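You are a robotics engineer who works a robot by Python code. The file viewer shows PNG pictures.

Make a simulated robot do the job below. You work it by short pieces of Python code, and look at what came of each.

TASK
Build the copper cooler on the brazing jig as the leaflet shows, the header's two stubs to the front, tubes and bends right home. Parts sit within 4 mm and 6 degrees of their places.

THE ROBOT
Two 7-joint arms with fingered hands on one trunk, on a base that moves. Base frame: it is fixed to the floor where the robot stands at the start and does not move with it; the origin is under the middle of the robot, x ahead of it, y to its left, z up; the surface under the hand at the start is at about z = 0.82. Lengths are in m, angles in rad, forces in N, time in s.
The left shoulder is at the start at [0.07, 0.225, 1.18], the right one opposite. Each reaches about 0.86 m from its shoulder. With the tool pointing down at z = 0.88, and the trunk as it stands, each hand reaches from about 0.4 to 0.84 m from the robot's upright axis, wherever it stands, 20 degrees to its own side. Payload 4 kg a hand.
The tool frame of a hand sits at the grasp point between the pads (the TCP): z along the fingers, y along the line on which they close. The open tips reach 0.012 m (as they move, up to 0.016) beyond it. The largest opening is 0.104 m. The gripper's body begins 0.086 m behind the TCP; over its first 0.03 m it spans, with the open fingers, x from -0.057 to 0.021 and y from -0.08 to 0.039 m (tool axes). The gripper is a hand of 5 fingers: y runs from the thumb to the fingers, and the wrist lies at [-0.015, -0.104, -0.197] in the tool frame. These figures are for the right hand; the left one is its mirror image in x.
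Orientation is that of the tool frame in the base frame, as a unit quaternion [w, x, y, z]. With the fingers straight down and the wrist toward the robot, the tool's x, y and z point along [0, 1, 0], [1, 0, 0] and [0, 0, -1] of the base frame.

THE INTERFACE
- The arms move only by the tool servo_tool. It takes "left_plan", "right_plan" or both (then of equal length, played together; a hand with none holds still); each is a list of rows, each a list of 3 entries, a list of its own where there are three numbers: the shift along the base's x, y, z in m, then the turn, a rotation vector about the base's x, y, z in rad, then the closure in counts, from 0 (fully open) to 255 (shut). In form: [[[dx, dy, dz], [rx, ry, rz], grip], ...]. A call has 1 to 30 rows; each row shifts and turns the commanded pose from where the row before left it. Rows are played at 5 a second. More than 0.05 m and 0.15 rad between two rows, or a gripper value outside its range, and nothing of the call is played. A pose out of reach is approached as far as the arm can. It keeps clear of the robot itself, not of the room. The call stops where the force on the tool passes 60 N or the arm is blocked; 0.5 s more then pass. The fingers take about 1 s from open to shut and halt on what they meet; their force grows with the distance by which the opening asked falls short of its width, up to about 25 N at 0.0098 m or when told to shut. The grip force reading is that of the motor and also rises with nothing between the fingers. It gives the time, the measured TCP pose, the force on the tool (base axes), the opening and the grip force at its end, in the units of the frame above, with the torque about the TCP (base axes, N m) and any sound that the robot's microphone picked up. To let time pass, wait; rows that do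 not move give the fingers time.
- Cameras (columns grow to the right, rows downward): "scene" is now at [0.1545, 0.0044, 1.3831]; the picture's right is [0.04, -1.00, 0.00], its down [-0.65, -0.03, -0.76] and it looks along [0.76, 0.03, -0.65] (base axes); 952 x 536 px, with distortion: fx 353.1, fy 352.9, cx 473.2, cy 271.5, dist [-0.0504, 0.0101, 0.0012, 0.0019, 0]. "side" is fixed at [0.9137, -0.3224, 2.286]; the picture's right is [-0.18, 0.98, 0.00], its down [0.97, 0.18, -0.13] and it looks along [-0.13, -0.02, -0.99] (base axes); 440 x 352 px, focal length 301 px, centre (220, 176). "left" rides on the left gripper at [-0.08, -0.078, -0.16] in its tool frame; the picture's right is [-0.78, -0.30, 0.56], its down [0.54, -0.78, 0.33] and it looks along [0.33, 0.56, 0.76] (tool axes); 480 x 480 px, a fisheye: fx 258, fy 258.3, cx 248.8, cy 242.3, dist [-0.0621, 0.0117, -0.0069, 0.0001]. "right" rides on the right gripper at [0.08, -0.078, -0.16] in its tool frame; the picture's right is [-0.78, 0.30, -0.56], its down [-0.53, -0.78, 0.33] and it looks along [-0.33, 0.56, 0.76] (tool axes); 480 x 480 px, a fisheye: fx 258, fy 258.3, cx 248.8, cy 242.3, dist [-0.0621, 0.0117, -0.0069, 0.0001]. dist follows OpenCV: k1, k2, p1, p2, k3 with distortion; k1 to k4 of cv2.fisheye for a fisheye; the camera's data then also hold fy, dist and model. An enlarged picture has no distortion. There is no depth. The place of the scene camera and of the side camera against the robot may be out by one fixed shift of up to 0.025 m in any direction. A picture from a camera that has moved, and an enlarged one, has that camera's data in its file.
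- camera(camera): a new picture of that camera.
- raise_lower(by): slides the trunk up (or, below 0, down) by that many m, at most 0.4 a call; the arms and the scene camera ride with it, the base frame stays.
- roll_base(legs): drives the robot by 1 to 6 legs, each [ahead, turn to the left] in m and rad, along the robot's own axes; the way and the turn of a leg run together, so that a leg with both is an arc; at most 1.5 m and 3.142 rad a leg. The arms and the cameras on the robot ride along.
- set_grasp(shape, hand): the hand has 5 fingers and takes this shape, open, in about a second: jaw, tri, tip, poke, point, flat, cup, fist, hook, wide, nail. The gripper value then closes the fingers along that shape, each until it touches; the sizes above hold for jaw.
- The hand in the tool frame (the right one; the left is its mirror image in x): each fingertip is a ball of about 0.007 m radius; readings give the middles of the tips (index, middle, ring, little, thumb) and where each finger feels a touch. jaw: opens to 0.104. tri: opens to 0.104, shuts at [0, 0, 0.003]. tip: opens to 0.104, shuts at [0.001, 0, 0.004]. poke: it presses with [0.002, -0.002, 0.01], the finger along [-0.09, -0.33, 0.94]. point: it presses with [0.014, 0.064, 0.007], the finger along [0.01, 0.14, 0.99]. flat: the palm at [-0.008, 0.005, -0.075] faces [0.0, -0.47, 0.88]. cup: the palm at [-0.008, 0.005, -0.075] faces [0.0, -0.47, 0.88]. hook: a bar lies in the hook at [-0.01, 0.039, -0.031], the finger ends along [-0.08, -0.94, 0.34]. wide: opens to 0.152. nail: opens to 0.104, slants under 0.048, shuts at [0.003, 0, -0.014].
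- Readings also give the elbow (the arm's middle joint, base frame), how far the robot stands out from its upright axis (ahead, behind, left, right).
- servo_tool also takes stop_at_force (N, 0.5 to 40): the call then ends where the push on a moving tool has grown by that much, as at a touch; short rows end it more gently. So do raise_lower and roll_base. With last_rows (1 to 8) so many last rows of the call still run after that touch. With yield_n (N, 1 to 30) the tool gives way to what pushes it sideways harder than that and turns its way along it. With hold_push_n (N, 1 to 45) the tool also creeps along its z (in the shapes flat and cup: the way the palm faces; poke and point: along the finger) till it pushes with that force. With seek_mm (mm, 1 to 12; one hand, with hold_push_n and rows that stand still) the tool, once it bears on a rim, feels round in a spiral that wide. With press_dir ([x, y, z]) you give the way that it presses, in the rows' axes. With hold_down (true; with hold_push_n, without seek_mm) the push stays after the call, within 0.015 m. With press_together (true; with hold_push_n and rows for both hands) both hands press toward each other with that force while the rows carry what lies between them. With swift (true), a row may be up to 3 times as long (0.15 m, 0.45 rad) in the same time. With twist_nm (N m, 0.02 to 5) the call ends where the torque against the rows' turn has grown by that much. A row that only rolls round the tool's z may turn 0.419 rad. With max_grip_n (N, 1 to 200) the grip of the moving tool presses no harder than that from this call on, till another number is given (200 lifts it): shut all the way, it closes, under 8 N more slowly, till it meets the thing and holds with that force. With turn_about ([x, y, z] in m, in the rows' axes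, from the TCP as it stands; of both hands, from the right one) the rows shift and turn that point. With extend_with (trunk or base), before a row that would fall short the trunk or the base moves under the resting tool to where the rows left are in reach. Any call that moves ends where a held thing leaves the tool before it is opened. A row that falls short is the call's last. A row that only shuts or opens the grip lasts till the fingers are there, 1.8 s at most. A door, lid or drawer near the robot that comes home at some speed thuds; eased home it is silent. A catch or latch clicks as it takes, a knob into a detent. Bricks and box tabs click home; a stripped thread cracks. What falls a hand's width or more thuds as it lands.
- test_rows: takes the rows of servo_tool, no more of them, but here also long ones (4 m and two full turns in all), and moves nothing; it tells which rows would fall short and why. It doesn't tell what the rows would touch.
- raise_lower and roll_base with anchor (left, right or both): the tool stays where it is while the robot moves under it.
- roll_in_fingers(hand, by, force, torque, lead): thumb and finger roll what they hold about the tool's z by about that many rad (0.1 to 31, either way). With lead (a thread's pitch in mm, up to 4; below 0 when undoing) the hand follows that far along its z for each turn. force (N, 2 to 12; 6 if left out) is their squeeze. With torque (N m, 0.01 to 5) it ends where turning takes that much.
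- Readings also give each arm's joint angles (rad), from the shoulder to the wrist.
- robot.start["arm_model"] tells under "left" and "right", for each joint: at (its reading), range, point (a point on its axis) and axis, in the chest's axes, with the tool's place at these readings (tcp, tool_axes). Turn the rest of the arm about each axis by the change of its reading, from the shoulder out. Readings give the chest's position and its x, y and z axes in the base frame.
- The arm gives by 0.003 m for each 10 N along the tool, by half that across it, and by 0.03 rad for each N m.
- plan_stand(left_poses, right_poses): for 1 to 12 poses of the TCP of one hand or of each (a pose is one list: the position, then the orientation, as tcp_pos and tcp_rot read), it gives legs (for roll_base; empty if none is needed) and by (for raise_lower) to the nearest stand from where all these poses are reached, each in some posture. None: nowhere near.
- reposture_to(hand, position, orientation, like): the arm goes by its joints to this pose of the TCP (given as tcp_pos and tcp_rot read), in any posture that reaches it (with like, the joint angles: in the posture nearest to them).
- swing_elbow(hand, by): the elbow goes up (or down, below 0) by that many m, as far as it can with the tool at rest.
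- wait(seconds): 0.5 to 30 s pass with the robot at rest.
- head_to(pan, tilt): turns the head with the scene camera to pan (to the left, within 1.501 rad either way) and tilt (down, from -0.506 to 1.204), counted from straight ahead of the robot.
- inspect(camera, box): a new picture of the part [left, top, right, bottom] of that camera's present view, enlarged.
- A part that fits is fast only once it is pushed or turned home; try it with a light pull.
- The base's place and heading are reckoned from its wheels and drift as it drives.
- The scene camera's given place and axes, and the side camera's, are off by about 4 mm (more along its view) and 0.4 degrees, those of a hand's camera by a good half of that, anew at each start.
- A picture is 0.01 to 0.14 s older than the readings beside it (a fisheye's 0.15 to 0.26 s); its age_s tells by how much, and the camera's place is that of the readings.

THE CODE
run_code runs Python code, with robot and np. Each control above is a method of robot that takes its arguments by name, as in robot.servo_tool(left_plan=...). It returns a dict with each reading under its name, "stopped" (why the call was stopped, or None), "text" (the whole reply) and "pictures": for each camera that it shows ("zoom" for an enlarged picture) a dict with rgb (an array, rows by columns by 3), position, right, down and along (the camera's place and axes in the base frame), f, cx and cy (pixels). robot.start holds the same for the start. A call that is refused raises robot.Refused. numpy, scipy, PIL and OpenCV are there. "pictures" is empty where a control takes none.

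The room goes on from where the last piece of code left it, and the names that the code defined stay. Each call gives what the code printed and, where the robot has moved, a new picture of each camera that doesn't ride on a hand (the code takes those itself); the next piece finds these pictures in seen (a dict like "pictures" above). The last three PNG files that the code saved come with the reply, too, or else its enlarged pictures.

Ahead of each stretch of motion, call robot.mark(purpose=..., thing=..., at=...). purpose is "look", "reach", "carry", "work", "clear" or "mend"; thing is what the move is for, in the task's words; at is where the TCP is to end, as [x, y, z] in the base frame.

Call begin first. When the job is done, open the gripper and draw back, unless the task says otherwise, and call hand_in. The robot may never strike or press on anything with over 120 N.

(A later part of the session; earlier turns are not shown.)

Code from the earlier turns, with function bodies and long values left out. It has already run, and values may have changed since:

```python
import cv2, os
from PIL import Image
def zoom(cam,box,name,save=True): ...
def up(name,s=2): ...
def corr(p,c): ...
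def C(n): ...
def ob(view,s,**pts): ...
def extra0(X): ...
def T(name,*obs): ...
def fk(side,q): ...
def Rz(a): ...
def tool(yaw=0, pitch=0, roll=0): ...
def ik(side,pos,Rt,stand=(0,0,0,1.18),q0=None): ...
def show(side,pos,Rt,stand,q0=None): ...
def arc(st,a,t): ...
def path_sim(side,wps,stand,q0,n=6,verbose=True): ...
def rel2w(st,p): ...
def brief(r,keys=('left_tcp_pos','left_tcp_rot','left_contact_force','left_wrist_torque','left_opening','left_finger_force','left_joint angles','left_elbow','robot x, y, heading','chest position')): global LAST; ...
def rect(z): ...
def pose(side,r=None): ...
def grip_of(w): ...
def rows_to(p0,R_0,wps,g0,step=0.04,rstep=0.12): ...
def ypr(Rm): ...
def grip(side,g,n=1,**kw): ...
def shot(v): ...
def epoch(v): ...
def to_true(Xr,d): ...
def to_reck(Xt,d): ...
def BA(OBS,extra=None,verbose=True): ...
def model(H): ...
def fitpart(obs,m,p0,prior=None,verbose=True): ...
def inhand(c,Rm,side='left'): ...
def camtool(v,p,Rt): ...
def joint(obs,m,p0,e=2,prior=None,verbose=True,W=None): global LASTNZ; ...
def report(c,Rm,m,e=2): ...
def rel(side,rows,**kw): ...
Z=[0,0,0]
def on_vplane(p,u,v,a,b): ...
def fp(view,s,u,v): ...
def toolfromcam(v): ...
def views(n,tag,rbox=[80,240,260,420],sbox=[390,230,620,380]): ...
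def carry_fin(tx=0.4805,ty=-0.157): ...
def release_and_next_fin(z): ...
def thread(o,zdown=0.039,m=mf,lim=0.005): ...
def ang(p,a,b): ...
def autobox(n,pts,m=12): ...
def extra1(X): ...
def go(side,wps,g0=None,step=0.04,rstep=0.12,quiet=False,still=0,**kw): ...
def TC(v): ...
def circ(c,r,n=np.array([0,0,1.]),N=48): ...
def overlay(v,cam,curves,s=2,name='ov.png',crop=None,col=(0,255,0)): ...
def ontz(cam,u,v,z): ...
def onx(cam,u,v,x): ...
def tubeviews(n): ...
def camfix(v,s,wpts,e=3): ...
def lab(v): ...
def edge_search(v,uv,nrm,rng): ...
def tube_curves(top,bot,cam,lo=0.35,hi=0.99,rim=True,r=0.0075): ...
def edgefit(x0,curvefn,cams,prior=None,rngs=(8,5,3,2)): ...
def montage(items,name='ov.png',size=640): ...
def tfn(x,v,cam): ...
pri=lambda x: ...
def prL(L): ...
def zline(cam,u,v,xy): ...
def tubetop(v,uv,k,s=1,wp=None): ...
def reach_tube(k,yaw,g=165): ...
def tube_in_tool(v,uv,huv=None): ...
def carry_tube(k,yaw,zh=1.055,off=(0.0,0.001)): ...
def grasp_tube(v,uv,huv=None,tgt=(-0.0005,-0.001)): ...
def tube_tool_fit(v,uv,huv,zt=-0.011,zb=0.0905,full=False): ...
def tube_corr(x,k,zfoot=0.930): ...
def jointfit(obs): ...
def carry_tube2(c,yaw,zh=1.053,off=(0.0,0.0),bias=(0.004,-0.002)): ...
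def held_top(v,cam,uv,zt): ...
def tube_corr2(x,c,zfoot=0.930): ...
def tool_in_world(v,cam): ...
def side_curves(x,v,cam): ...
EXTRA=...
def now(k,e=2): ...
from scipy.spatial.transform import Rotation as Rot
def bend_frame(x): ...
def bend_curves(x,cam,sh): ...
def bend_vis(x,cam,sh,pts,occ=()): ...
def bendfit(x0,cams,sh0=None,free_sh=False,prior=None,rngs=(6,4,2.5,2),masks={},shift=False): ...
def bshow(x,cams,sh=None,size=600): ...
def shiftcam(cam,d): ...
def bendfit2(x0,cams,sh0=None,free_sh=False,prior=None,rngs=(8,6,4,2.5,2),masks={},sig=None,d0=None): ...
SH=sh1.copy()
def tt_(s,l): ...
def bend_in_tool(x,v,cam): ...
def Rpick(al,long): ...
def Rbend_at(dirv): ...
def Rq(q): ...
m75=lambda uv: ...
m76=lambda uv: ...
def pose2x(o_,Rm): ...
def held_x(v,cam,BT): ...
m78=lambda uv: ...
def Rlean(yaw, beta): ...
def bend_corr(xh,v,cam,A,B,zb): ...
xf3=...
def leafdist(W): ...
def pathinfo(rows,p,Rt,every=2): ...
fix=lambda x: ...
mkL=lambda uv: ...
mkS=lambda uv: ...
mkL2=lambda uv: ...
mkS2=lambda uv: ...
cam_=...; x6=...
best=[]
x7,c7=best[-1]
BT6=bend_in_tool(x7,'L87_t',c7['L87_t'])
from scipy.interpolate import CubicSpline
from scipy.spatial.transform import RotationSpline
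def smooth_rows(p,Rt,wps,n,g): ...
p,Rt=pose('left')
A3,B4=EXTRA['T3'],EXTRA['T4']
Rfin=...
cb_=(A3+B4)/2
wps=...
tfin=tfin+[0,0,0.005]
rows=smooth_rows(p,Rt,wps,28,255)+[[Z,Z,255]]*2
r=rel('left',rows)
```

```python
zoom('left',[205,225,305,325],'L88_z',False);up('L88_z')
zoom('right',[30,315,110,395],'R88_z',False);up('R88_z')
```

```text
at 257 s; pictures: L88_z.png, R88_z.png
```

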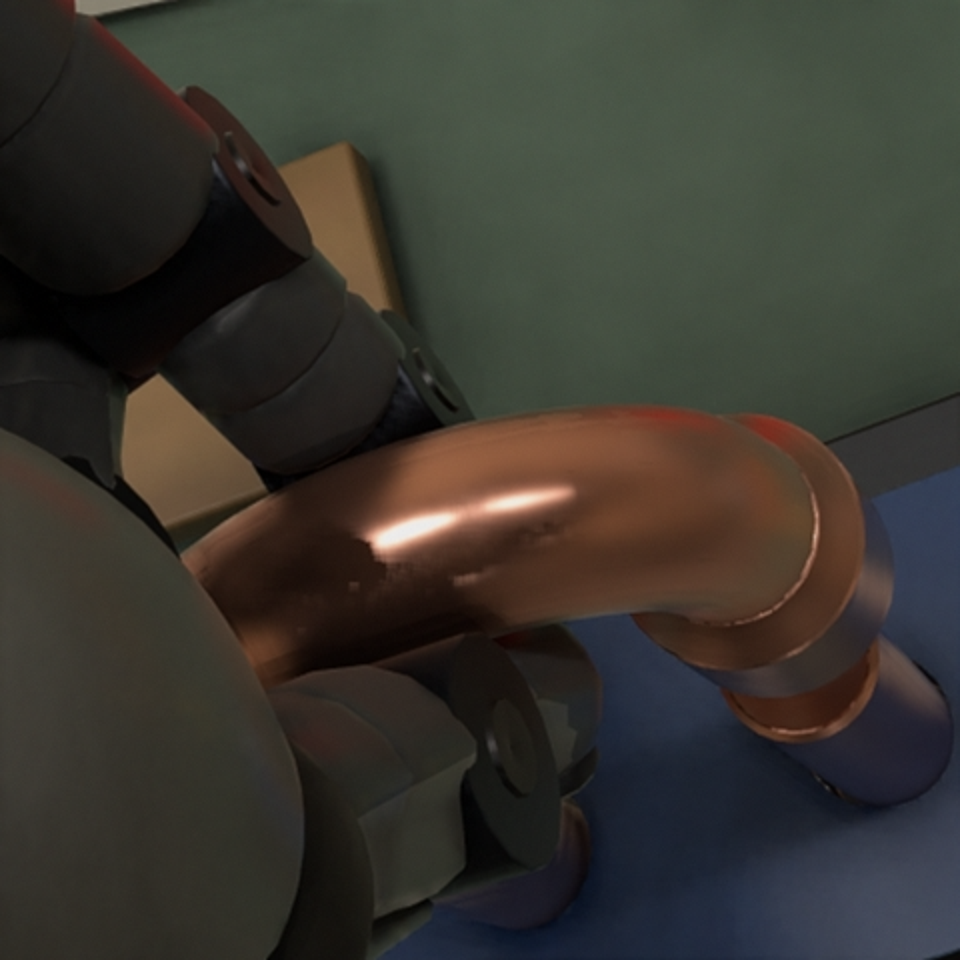

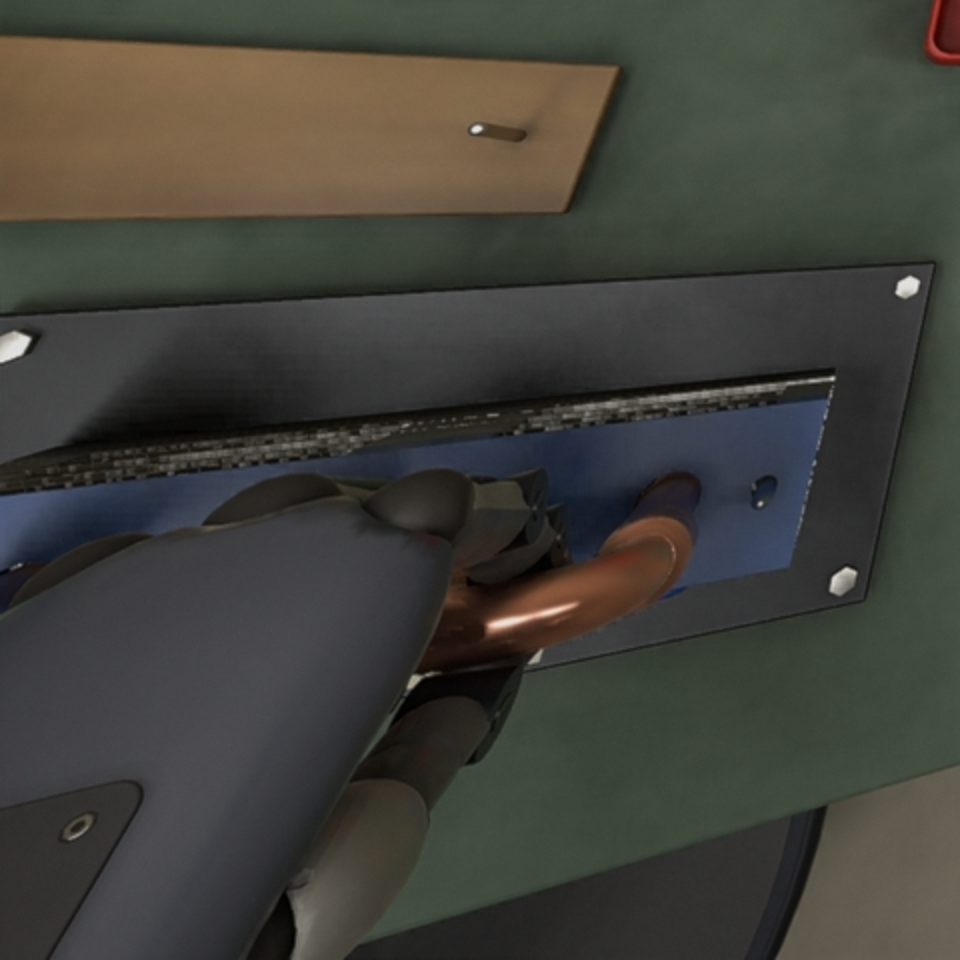

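```python
def transfer(vt,camt,vz):
    a=C(vt); b=dict(C(vz)); A=np.array([a['right'],a['down'],a['along']]).T; B=np.array([camt['right'],camt['down'],camt['along']]).T; dR=B@A.T
    b['position']=np.array(camt['position'])
    for k in ('right','down','along'): b[k]=dR@np.array(b[k])
    return b
def polymask(poly):
    pts=np.float32(poly)/2
    return lambda uv:np.array([cv2.pointPolygonTest(pts,(float(u),float(v)),False)>0 for u,v in uv])
cams,Wq=jointfit({'L88_t':(2,{'bBR':(720,411),'bFR':(871,741),'cBR':(672,436),'cFR':(753,627),'cFL':(19,861),'bFL':(147,947),'tipR':(654,527)}),
 'R88_t':(2,{'bBR':(736.7,147),'bFR':(701.5,307.3),'bBL':(244.5,179.5),'cFR':(672,298.5),'cFL':(55,417),'cBL':(138,274),'tipL':(125,346)}),
 'S88_t':(1,{'cBL':(256,281),'cFL':(284.5,379),'cFR':(692,172),'cBR':(647,95),'tipL':(290.5,303),'tipR':(648.5,123.5),'bFL':(313,509),'bFR':(748.5,271.5),'bBL':(253,309)})})
cz={'L88_z':transfer('L88_t',cams['L88_t'],'L88_z'),'R88_z':transfer('R88_t',cams['R88_t'],'R88_z')}
mk={'L88_z':polymask([(195,540),(195,380),(950,380),(950,720),(600,720),(600,625),(480,640),(290,690)]),'R88_z':polymask([(450,570),(560,500),(720,480),(720,640),(430,690)])}
x0=held_x('L88_t',cams['L88_t'],BT6); print(x0)
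res_=[]
for dx in (0,0.1,-0.1):
    xs=x0.copy(); xs[4]+=dx; xs[1]+=0.02*dx
    xh,_,ch=bendfit2(xs,cz,rngs=(24,18,12,8,6,4,2.5,2),masks=mk,sig={'L88_z':0.0002,'R88_z':0.0002}); print(xh); res_.append(xh)
it=[]
for v,c in ch.items():
    pts=np.vstack(bend_curves(res_[0],c,SH)); it.append((v,c,[pts[bend_vis(res_[0],c,SH,pts)],circ(EXTRA['T4'],0.0079,N=30)]))
montage(it,size=850)
```

```text
plate shift [0.0008 0.0008 0.0028] rms 0.4656991165123506
[ 0.4779 -0.1987  0.9958 -1.5821  0.0002  0.0027]
 bend fit median |r| 0.21 cam shifts [-0.   0.1  0.   0.  -0.1 -0. ]
[ 0.4797 -0.2016  0.994  -1.5806 -0.007   0.0037]
 bend fit median |r| 0.23 cam shifts [-0.  0.  0.  0. -0. -0.]
[ 0.479  -0.1999  0.9944 -1.5724  0.0933  0.0205]
 bend fit median |r| 0.21 cam shifts [-0.   0.1  0.   0.  -0.1 -0. ]
[ 0.4798 -0.2016  0.9939 -1.5808 -0.0065  0.0035]
at 257 s; pictures: ov.png
```

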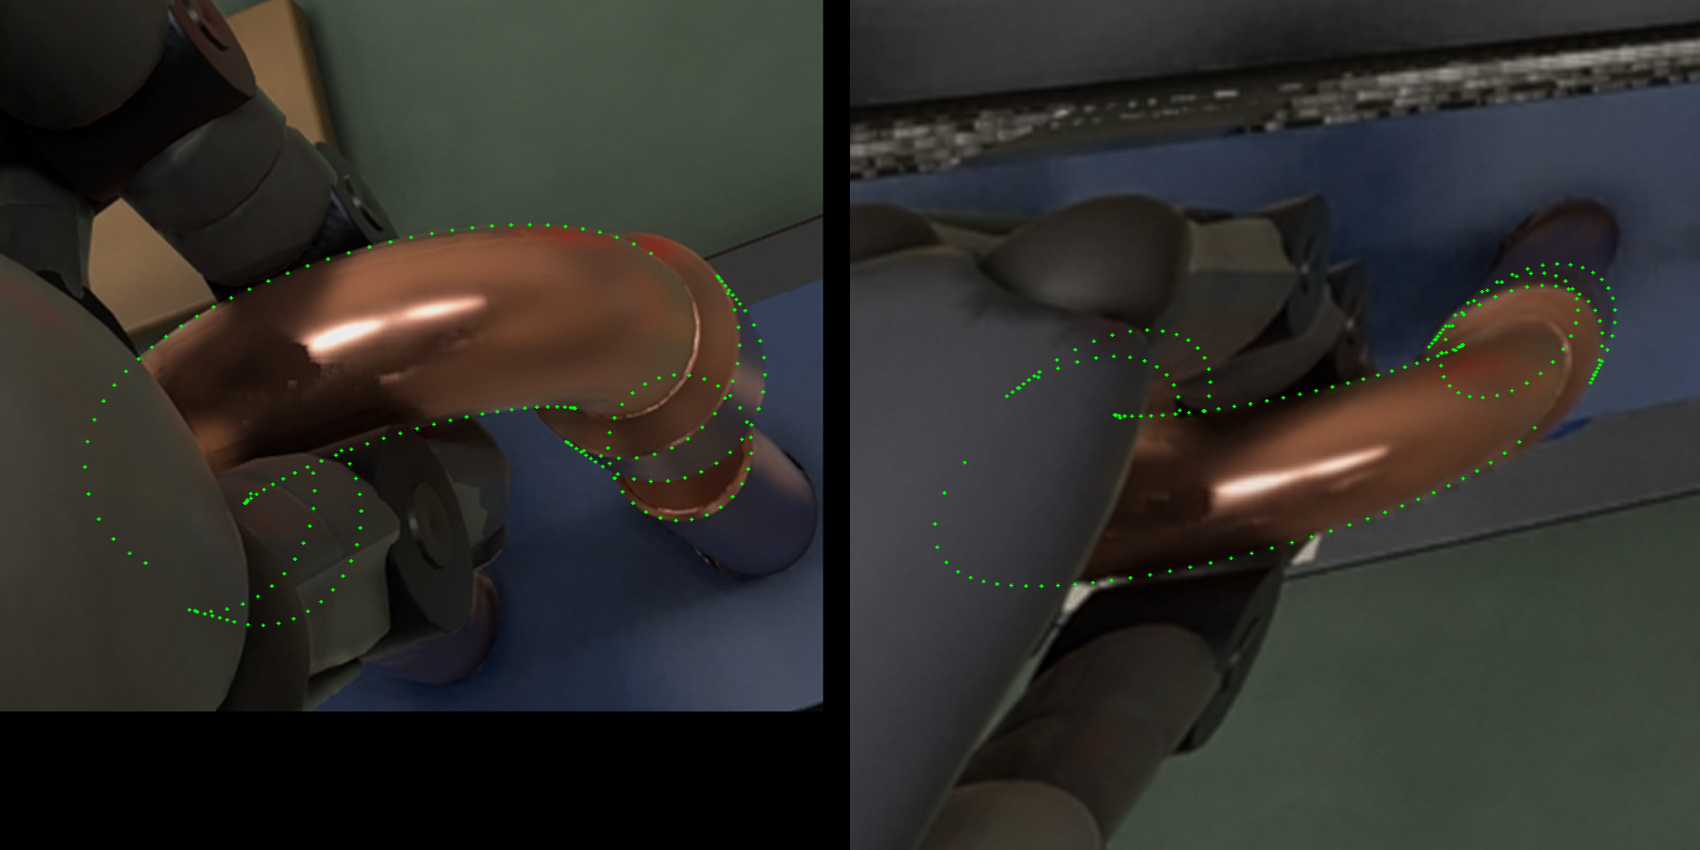

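```python
xh=res_[0]; BT7=bend_in_tool(xh,'L88_z',ch['L88_z'])
d,rv=bend_corr(xh,'L88_z',ch['L88_z'],EXTRA['T3'],EXTRA['T4'],0.977); rv=rv*[0,0,1]
r=rel('left',[(d*[0.3,0.3,0.15],rv*0.3,None),(d*[0.4,0.4,0.3],rv*0.4,None),(d*[0.3,0.3,0.35],rv*0.3,None),(d*[0,0,0.2],Z,None),(Z,Z,None),(Z,Z,None)])
print(r.get('left_touch'),r['left_finger_force'])
zoom('left',[170,170,370,370],'L89_t',False);up('L89_t')
zoom('right',[0,300,130,430],'R89_t',False);up('R89_t')
zoom('left',[205,225,305,325],'L89_z',False);up('L89_z')
zoom('right',[30,315,110,395],'R89_z',False)
```

```text
base in tool [0.0061 0.003  0.0229] neck centre [0.0017 0.0011 0.0014] long axis [-0.9749 -0.0822  0.207 ] up [-0.2    -0.0857 -0.976 ]
d [-0.0022  0.0039 -0.017 ] rv [ 0.007  -0.0037 -0.0077]
stopped: None | clock 258.1
  left_tcp_pos [0.4775, -0.201, 1.0006]
  left_contact_force [-0.1, 0.7, -0.3]
  left_wrist_torque [-0.01, 0.01, 0.02]
  left_opening 0.0025
  >> left_mean force: [0.43, -0.17, -0.78]
  >> left_touch: [[-0.0018, 0.008, -0.015], -, -, -, -]
  >> right_mean force: [-0.41, 0.14, -0.2]
  >> left joints allow a turn about the tool's z of: [5.411, -0.524]
  ypr [ 0.0615 -0.0919 -0.21  ]
[[-0.0018, 0.008, -0.015], None, None, None, None] 5.2
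at 258 s; pictures: scene, side, L89_t.png, R89_t.png, L89_z.png
```

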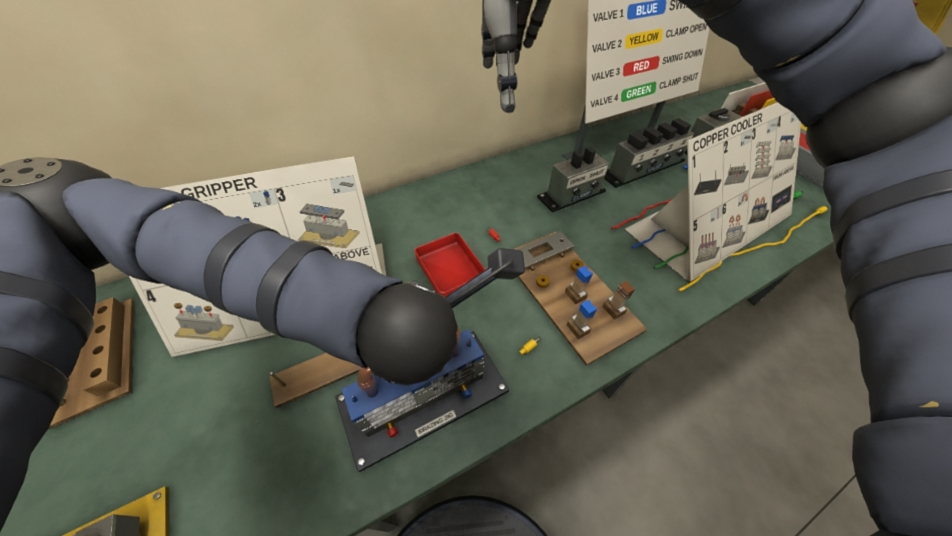

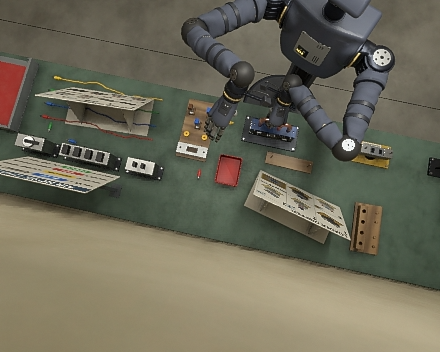

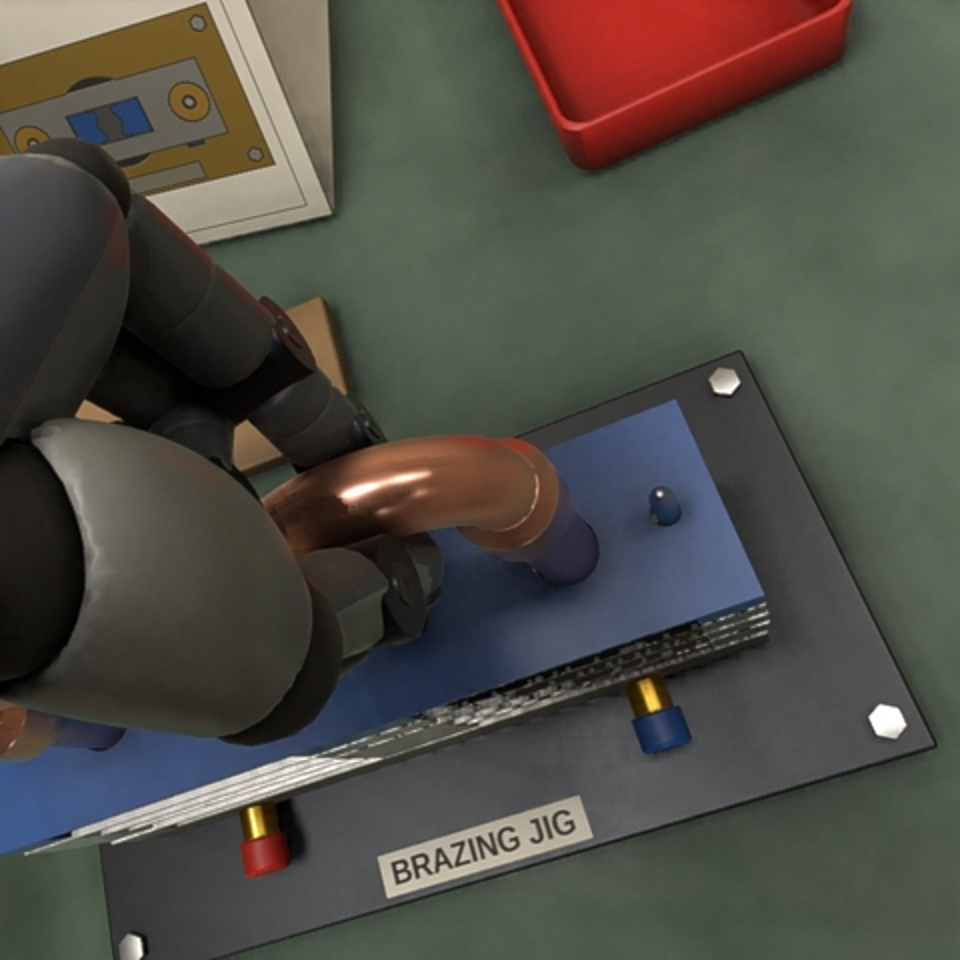

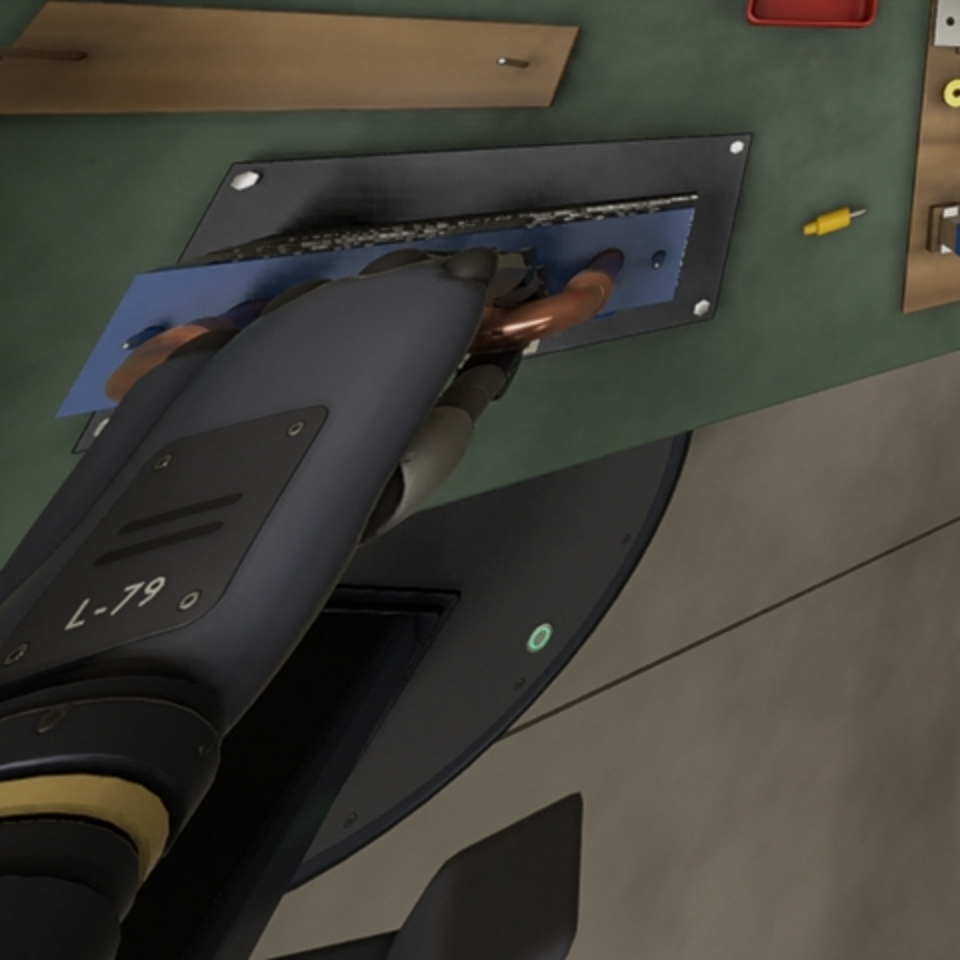

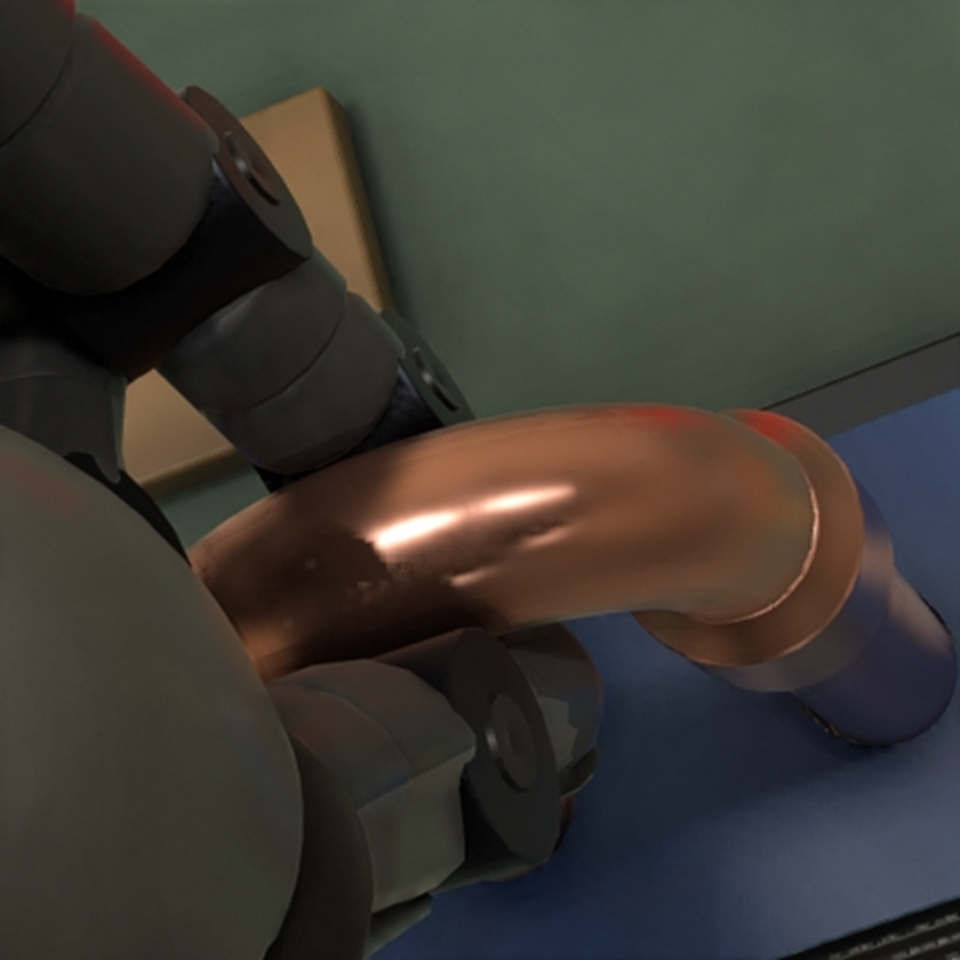

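```python
cams,Wq=jointfit({'L89_t':(2,{'bBR':(725,381),'bFR':(887,721),'cBR':(676,399),'cFR':(765,597),'bFL':(131,947),'tipR':(660,493)}),
 'R89_t':(2,{'bBR':(737,147.3),'bFR':(702,307.5),'bBL':(245,180),'cFR':(672.5,299),'cFL':(56,418),'cBL':(139,274.5),'tipL':(126,346.5)})})
cz={'L89_z':transfer('L89_t',cams['L89_t'],'L89_z'),'R89_z':transfer('R89_t',cams['R89_t'],'R89_z')}
mk={'L89_z':mk['L88_z'],'R89_z':mk['R88_z']}
x0=held_x('L89_t',cams['L89_t'],BT7); print(x0)
xh,_,ch=bendfit2(x0,cz,rngs=(8,6,4,2.5,2),masks=mk,sig={'L89_z':0.0003,'R89_z':0.0003}); print(xh)
d,rv=bend_corr(xh,'L89_z',ch['L89_z'],EXTRA['T3'],EXTRA['T4'],0.977)
o_,Rb_=bend_frame(xh); print('sockets',o_+Rb_[:,0]*0.022-EXTRA['T4'],o_-Rb_[:,0]*0.022-EXTRA['T3'])
it=[]
for v,c in ch.items():
    pts=np.vstack(bend_curves(xh,c,SH)); it.append((v,c,[pts[bend_vis(xh,c,SH,pts)]]))
montage(it,size=700)
```

```text
plate shift [0.0006 0.0006 0.004 ] rms 0.28582423134073914
[ 0.4771 -0.1974  0.9769 -1.5897 -0.0066  0.0047]
 bend fit median |r| 0.20 cam shifts [-0.   0.1  0.   0.  -0.1 -0. ]
[ 0.4774 -0.1974  0.977  -1.5895 -0.0127 -0.0064]
d [ 0.0004 -0.0004 -0.    ] rv [0.0127 0.0064 0.0012]
sockets [-0.0002  0.0006  0.0054] [-0.0002 -0.0003  0.0045]
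at 258 s; pictures: ov.png
```

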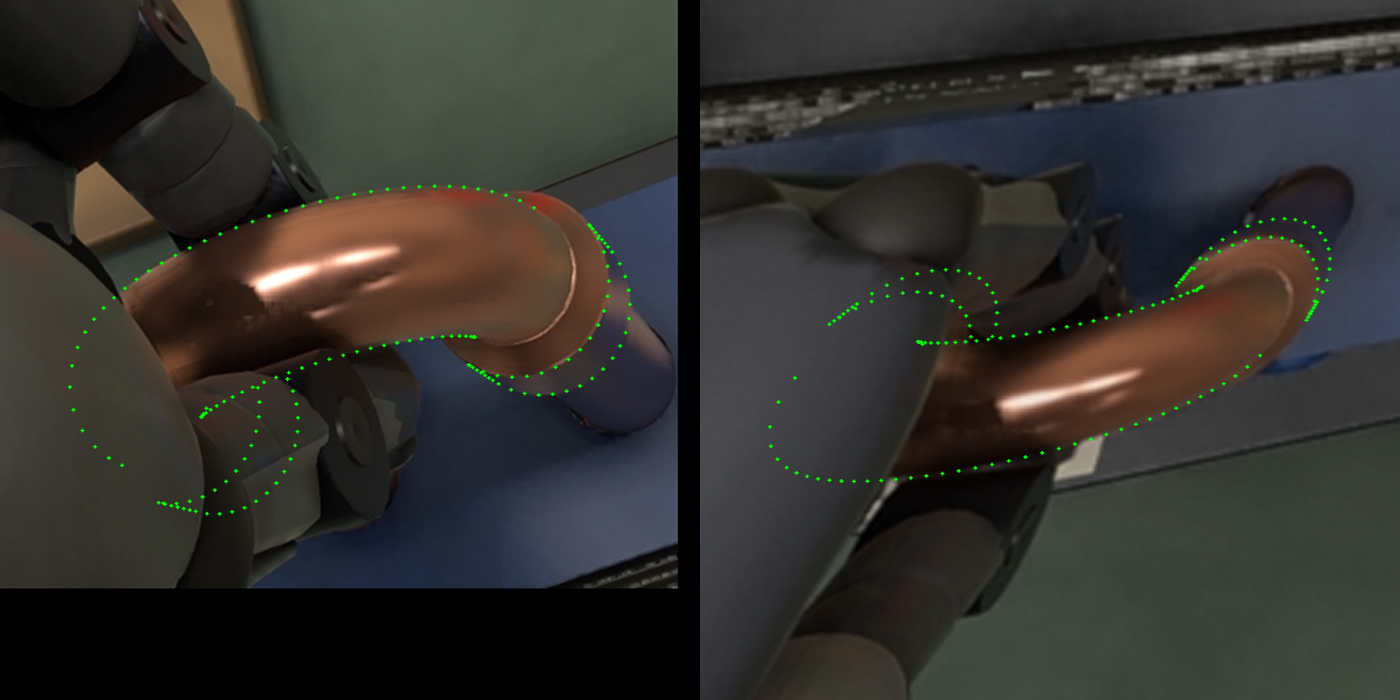

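```python
p,Rt=pose('left')
robot.mark(purpose='work',thing='bend',at=[p[0],p[1],p[2]-0.019])
r=rel('left',[([0.0002,-0.0002,-0.002],Z,None)]+[([0,0,-0.002],Z,None)]*9+[(Z,Z,None)],stop_at_force=4)
print(r.get('left_touch'),r['left_finger_force'])
zoom('left',[170,170,370,370],'L90_t',False);up('L90_t')
zoom('right',[0,300,130,430],'R90_t',False);up('R90_t')
zoom('left',[205,225,305,325],'L90_z',False);up('L90_z')
zoom('right',[30,315,110,395],'R90_z',False)
```

```text
stopped: None | clock 260.5
  left_tcp_pos [0.4791, -0.2014, 0.9813]
  left_contact_force [0.3, -0.3, 0.5]
  left_wrist_torque [-0.01, -0.02, 0.01]
  left_opening 0.0024
  >> left_touch: [[-0.0018, 0.008, -0.0159], -, -, -, [-0.0022, -0.0078, -0.0163]]
  >> left joints allow a turn about the tool's z of: [5.76, -0.524]
  ypr [ 0.0615 -0.0919 -0.21  ]
[[-0.0018, 0.008, -0.0159], None, None, None, [-0.0022, -0.0078, -0.0163]] 5.4
at 261 s; pictures: scene, side, L90_t.png, R90_t.png, L90_z.png
```

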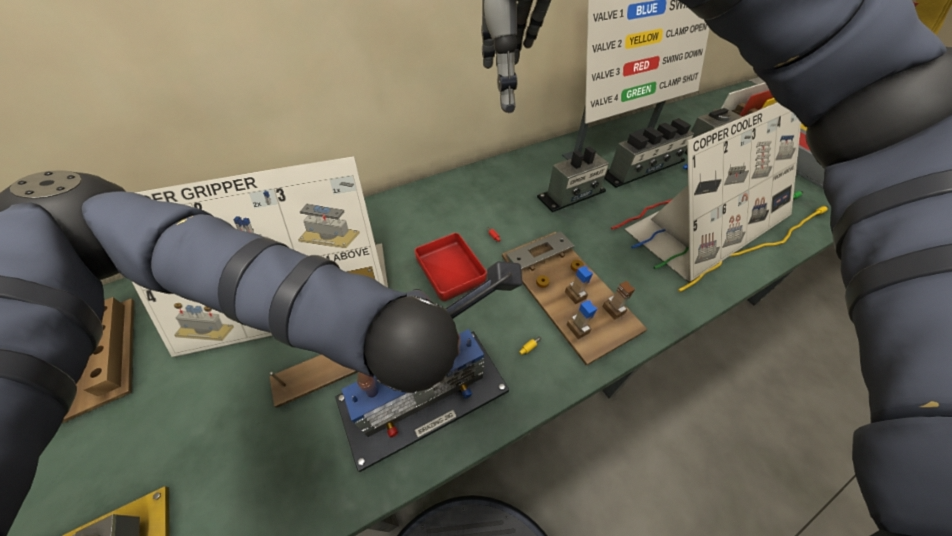

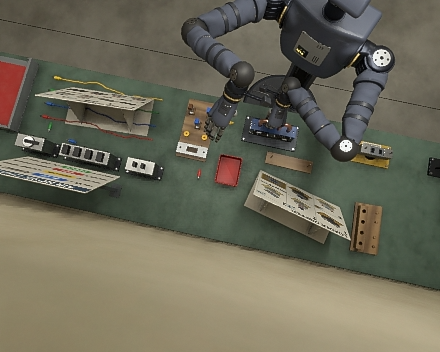

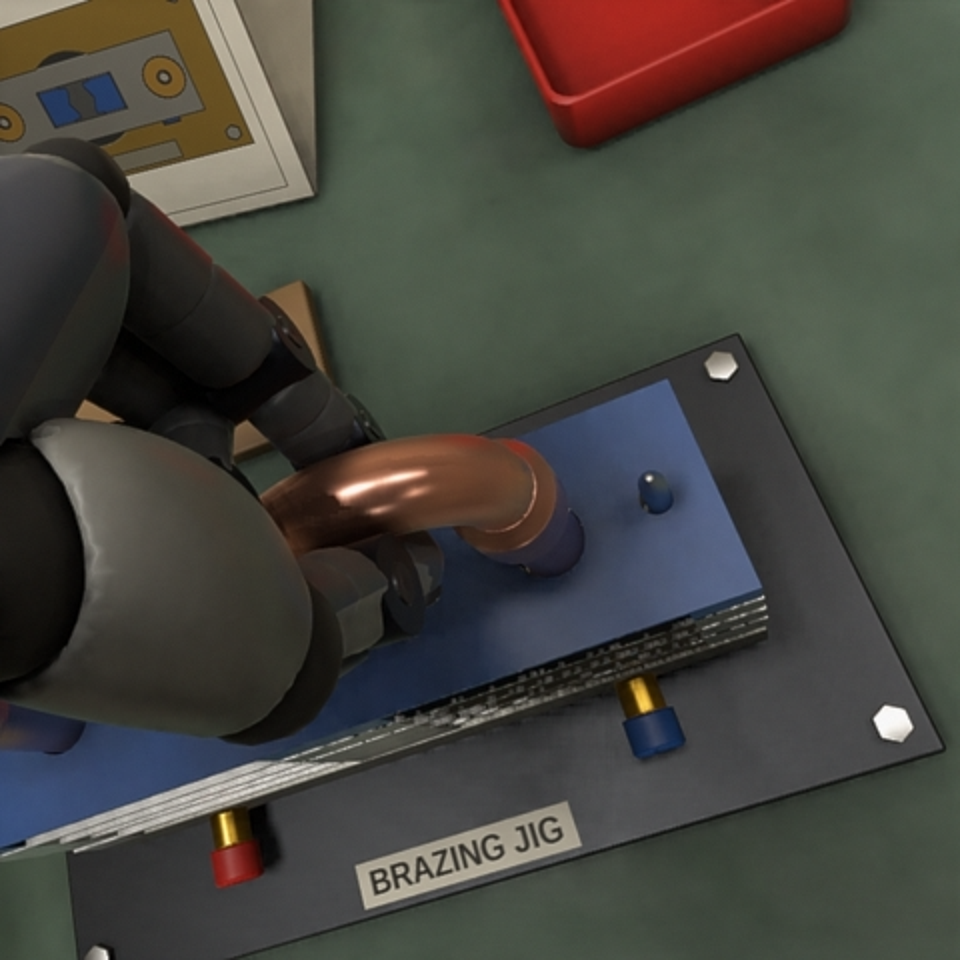

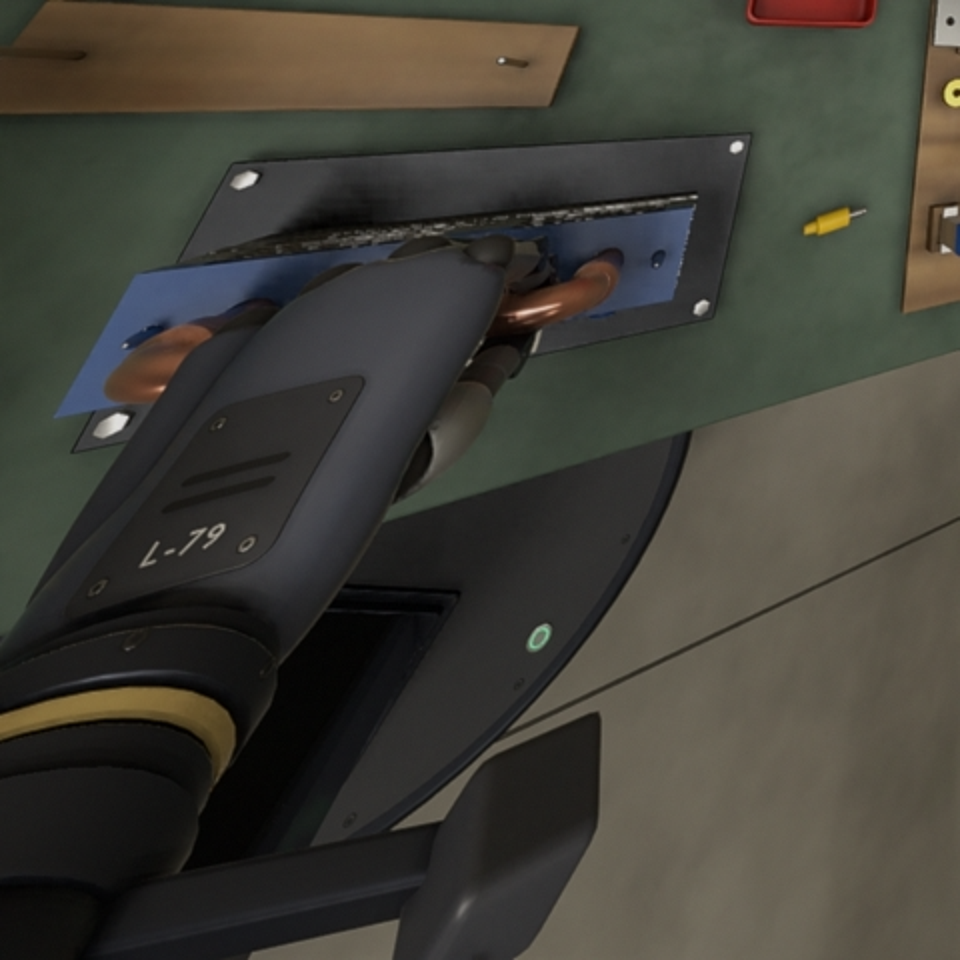

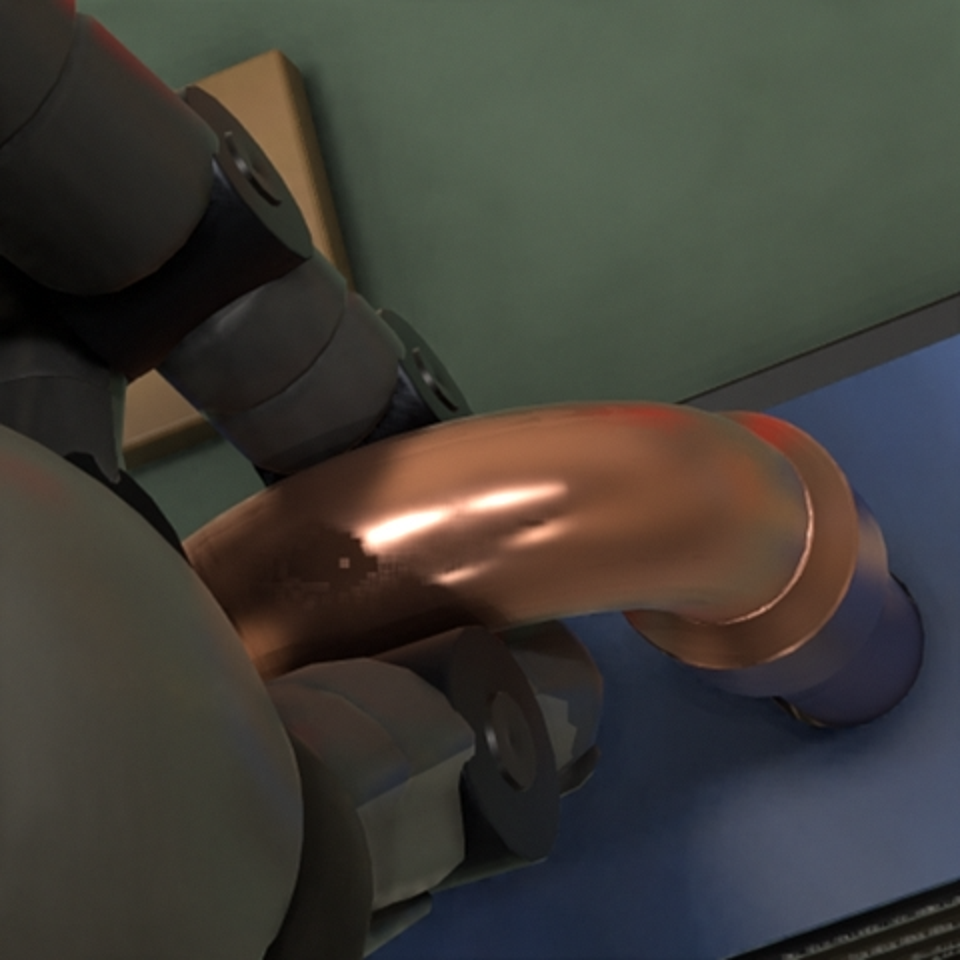

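```python
cams,Wq=jointfit({'L90_t':(2,{'bBR':(721,365.5),'bFR':(893,723),'cBR':(668,379),'cFR':(763,588),'tipR':(649,478)}),
 'R90_t':(2,{'bBR':(736.7,147),'bFR':(701.5,307.3),'bBL':(244.5,179.5),'bFL':(111,425),'cFR':(672,298.5),'cFL':(55,418),'cBL':(138,274),'tipL':(125,346)})})
cz={'L90_z':transfer('L90_t',cams['L90_t'],'L90_z'),'R90_z':transfer('R90_t',cams['R90_t'],'R90_z')}
mk={'L90_z':mk['L89_z'],'R90_z':polymask([(500,545),(570,490),(720,460),(720,620),(480,650)])}
x0=held_x('L90_t',cams['L90_t'],BT7); print(x0)
xh,_,ch=bendfit2(x0,cz,rngs=(8,6,4,2.5,2),masks=mk,sig={'L90_z':0.0003,'R90_z':0.0003}); print(xh,'over plate',xh[2]-0.926); XB2=xh.copy()
```

```text
plate shift [0.0006 0.0005 0.0056] rms 0.2413562972310091
[ 0.4782 -0.1981  0.9576 -1.5906 -0.007   0.0047]
 bend fit median |r| 0.16 cam shifts [-0.   0.1  0.   0.  -0.1 -0. ]
[ 0.478  -0.1977  0.9597 -1.5878  0.0023  0.0017] over plate 0.03370347568435417
at 261 s; pictures: none, as the robot has not moved
```

```python
r=rel('left',[([0,0,-0.0015],Z,None)]*6,stop_at_force=7)
print(r.get('left_touch'),r['left_finger_force'])
zoom('left',[170,170,370,370],'L91_t',False);up('L91_t')
zoom('right',[0,300,130,430],'R91_t',False);up('R91_t')
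```

```text
stopped: stopped in row 5 (left hand): the held thing left the tool; the commanded pose is now the measured one | clock 261.8
  left_tcp_pos [0.4783, -0.2006, 0.9774]
  left_contact_force [0.5, 1.5, 3.8]
  left_wrist_torque [0.05, -0.03, 0.01]
  left_opening 0.0
  >> left_touch: [[-0.0027, 0.0057, -0.0189], [0.0069, -0.0007, -0.0272], -, -, [-0.0021, -0.0087, -0.0182]]
  >> left joints allow a turn about the tool's z of: [5.76, -0.524]
  >> stopped in row 5 (left hand): the held thing left the tool; the commanded pose is now the measured one
  ypr [ 0.0601 -0.0903 -0.2114]
[[-0.0027, 0.0057, -0.0189], [0.0069, -0.0007, -0.0272], None, None, [-0.0021, -0.0087, -0.0182]] 6.9
at 262 s; pictures: scene, side, L91_t.png, R91_t.png
```

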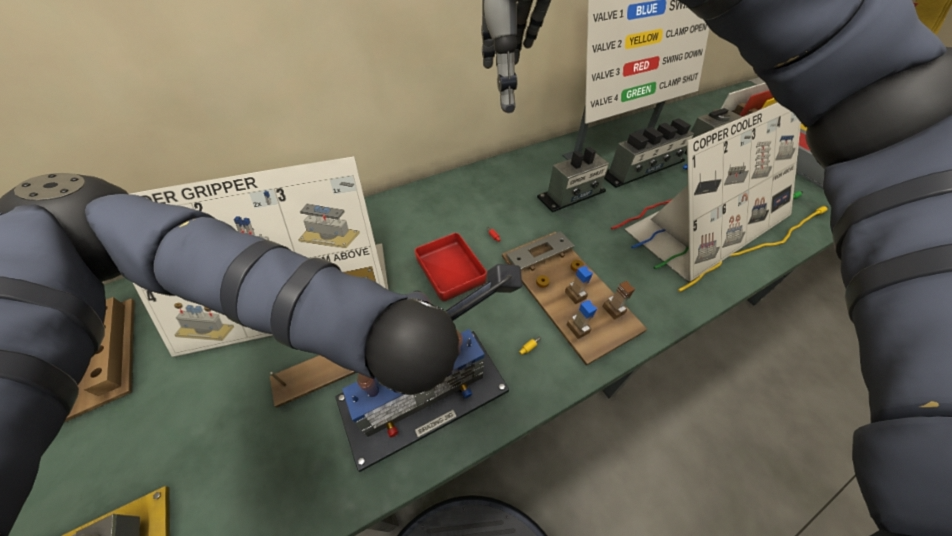

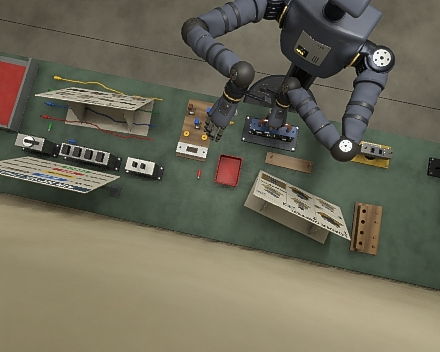

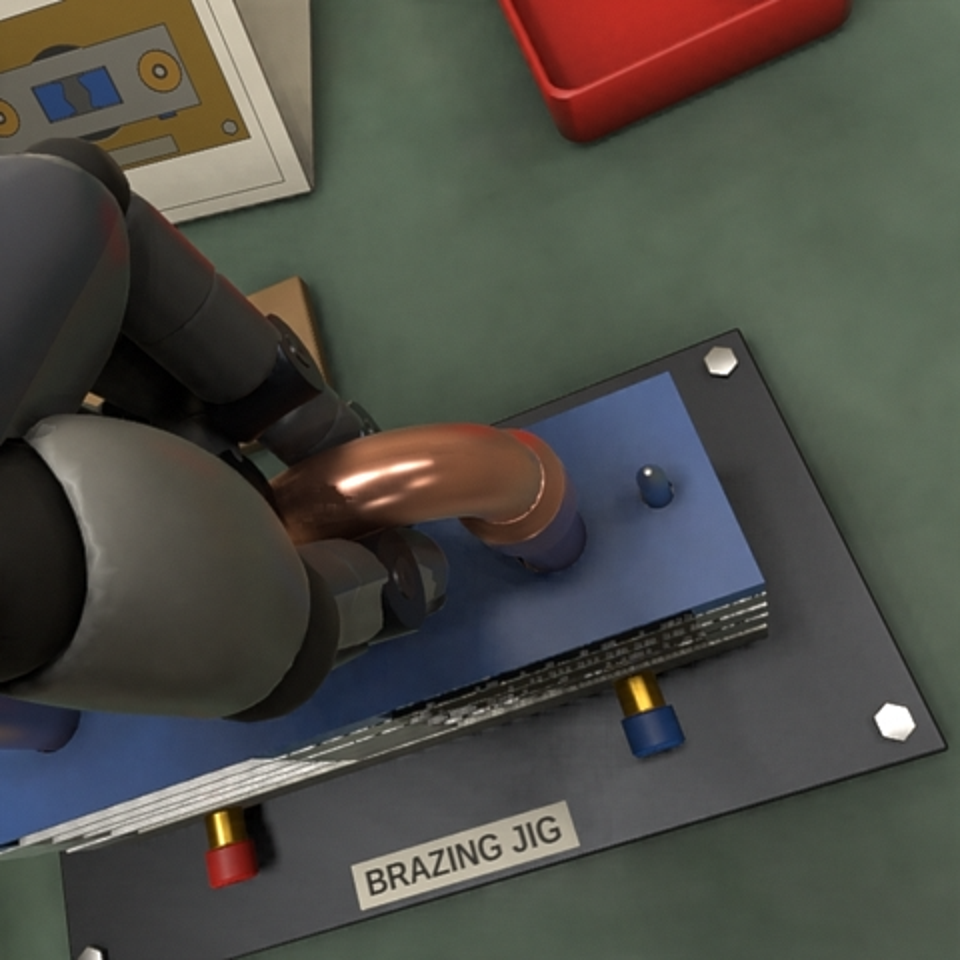

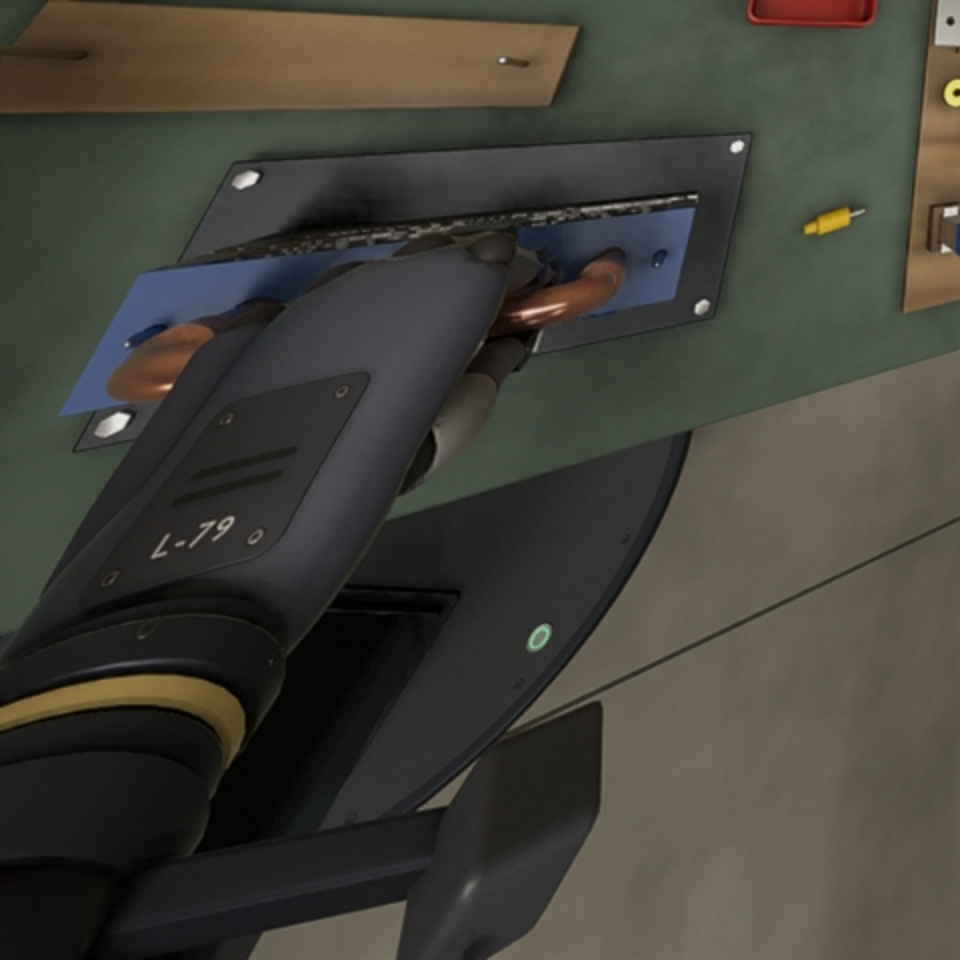

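```python
p,Rt=pose('left'); fin=np.array([0.65,0.10,1.10])
robot.mark(purpose='clear',thing='bend',at=list(map(float,fin)))
r=rel('left',[([0,0,0.003],Z,160),(Z,Z,130)])
print(r.get('left_touch'),r['left_opening'])
assert r['left_opening']>0.04 and r['stopped'] is None
p,Rt=pose('left')
wps=[(p-Rt[:,2]*0.015,None,125,0.015),(p-Rt[:,2]*0.05,None,100,0.035),([0.55,-0.15,1.08],Rlean(-0.25,np.radians(10)),40,0.045),([0.62,-0.02,1.10],Rlean(-0.55,np.radians(8)),0,0.045),(fin,Rlean(-0.65,np.radians(5)),0,0.04)]
rows=rows_to(p,Rt,wps,130,0.04,0.14); rr=robot.test_rows(left_plan=rows); print(rr['text'][:200]); assert 'every row' in rr['text']
r=go('left',wps,still=1,rstep=0.14)
zoom('scene',[310,300,520,470],'S92_t'); zoom('right',[0,300,130,430],'R92_t',False);up('R92_t')
l=robot.camera(camera='left'); Image.fromarray(l['pictures']['left']['rgb']).save('L92.png')
```

```text
stopped: None | clock 263.4
  left_tcp_pos [0.479, -0.2003, 0.9803]
  left_contact_force [0.7, 0.2, 0.8]
  left_wrist_torque [0.01, 0.0, 0.01]
  left_opening 0.0508
  >> left_touch: [-, [0.0075, 0.0006, -0.0237], -, -, -]
  >> left joints allow a turn about the tool's z of: [5.76, -0.524]
  ypr [ 0.06   -0.093  -0.2085]
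[None, [0.0075, 0.0006, -0.0237], None, None, None] 0.0508
every row is in reach
left fingertips at the last pose, as now bent (base frame): [[0.674, 0.08, 1.096], [0.654, 0.112, 1.144], [0.661, 0.128, 1.152], [0.667, 0.137, 1.158], [0.622, 0.12, 1.096]]
stopped: None | clock 266.6
  left_tcp_pos [0.6498, 0.099, 1.0989]
  left_contact_force [0.0, 0.2, -0.4]
  left_wrist_torque [0.0, 0.0, 0.0]
  left_opening 0.0969
  left_finger_force 0.0
  left_joint angles [1.749, 1.676, -1.56, 2.241, 1.524, -1.089, 0.389]
  left_elbow [0.3947, 0.4324, 1.2417]
  chest position [0.1276, -0.0552, 1.2472]
  >> left joints allow a turn about the tool's z of: [3.316, -2.443]
  ypr [-0.6469  0.0037 -0.0913]
at 268 s; pictures: scene, side, S92_t.png, R92_t.png, L92.png
```

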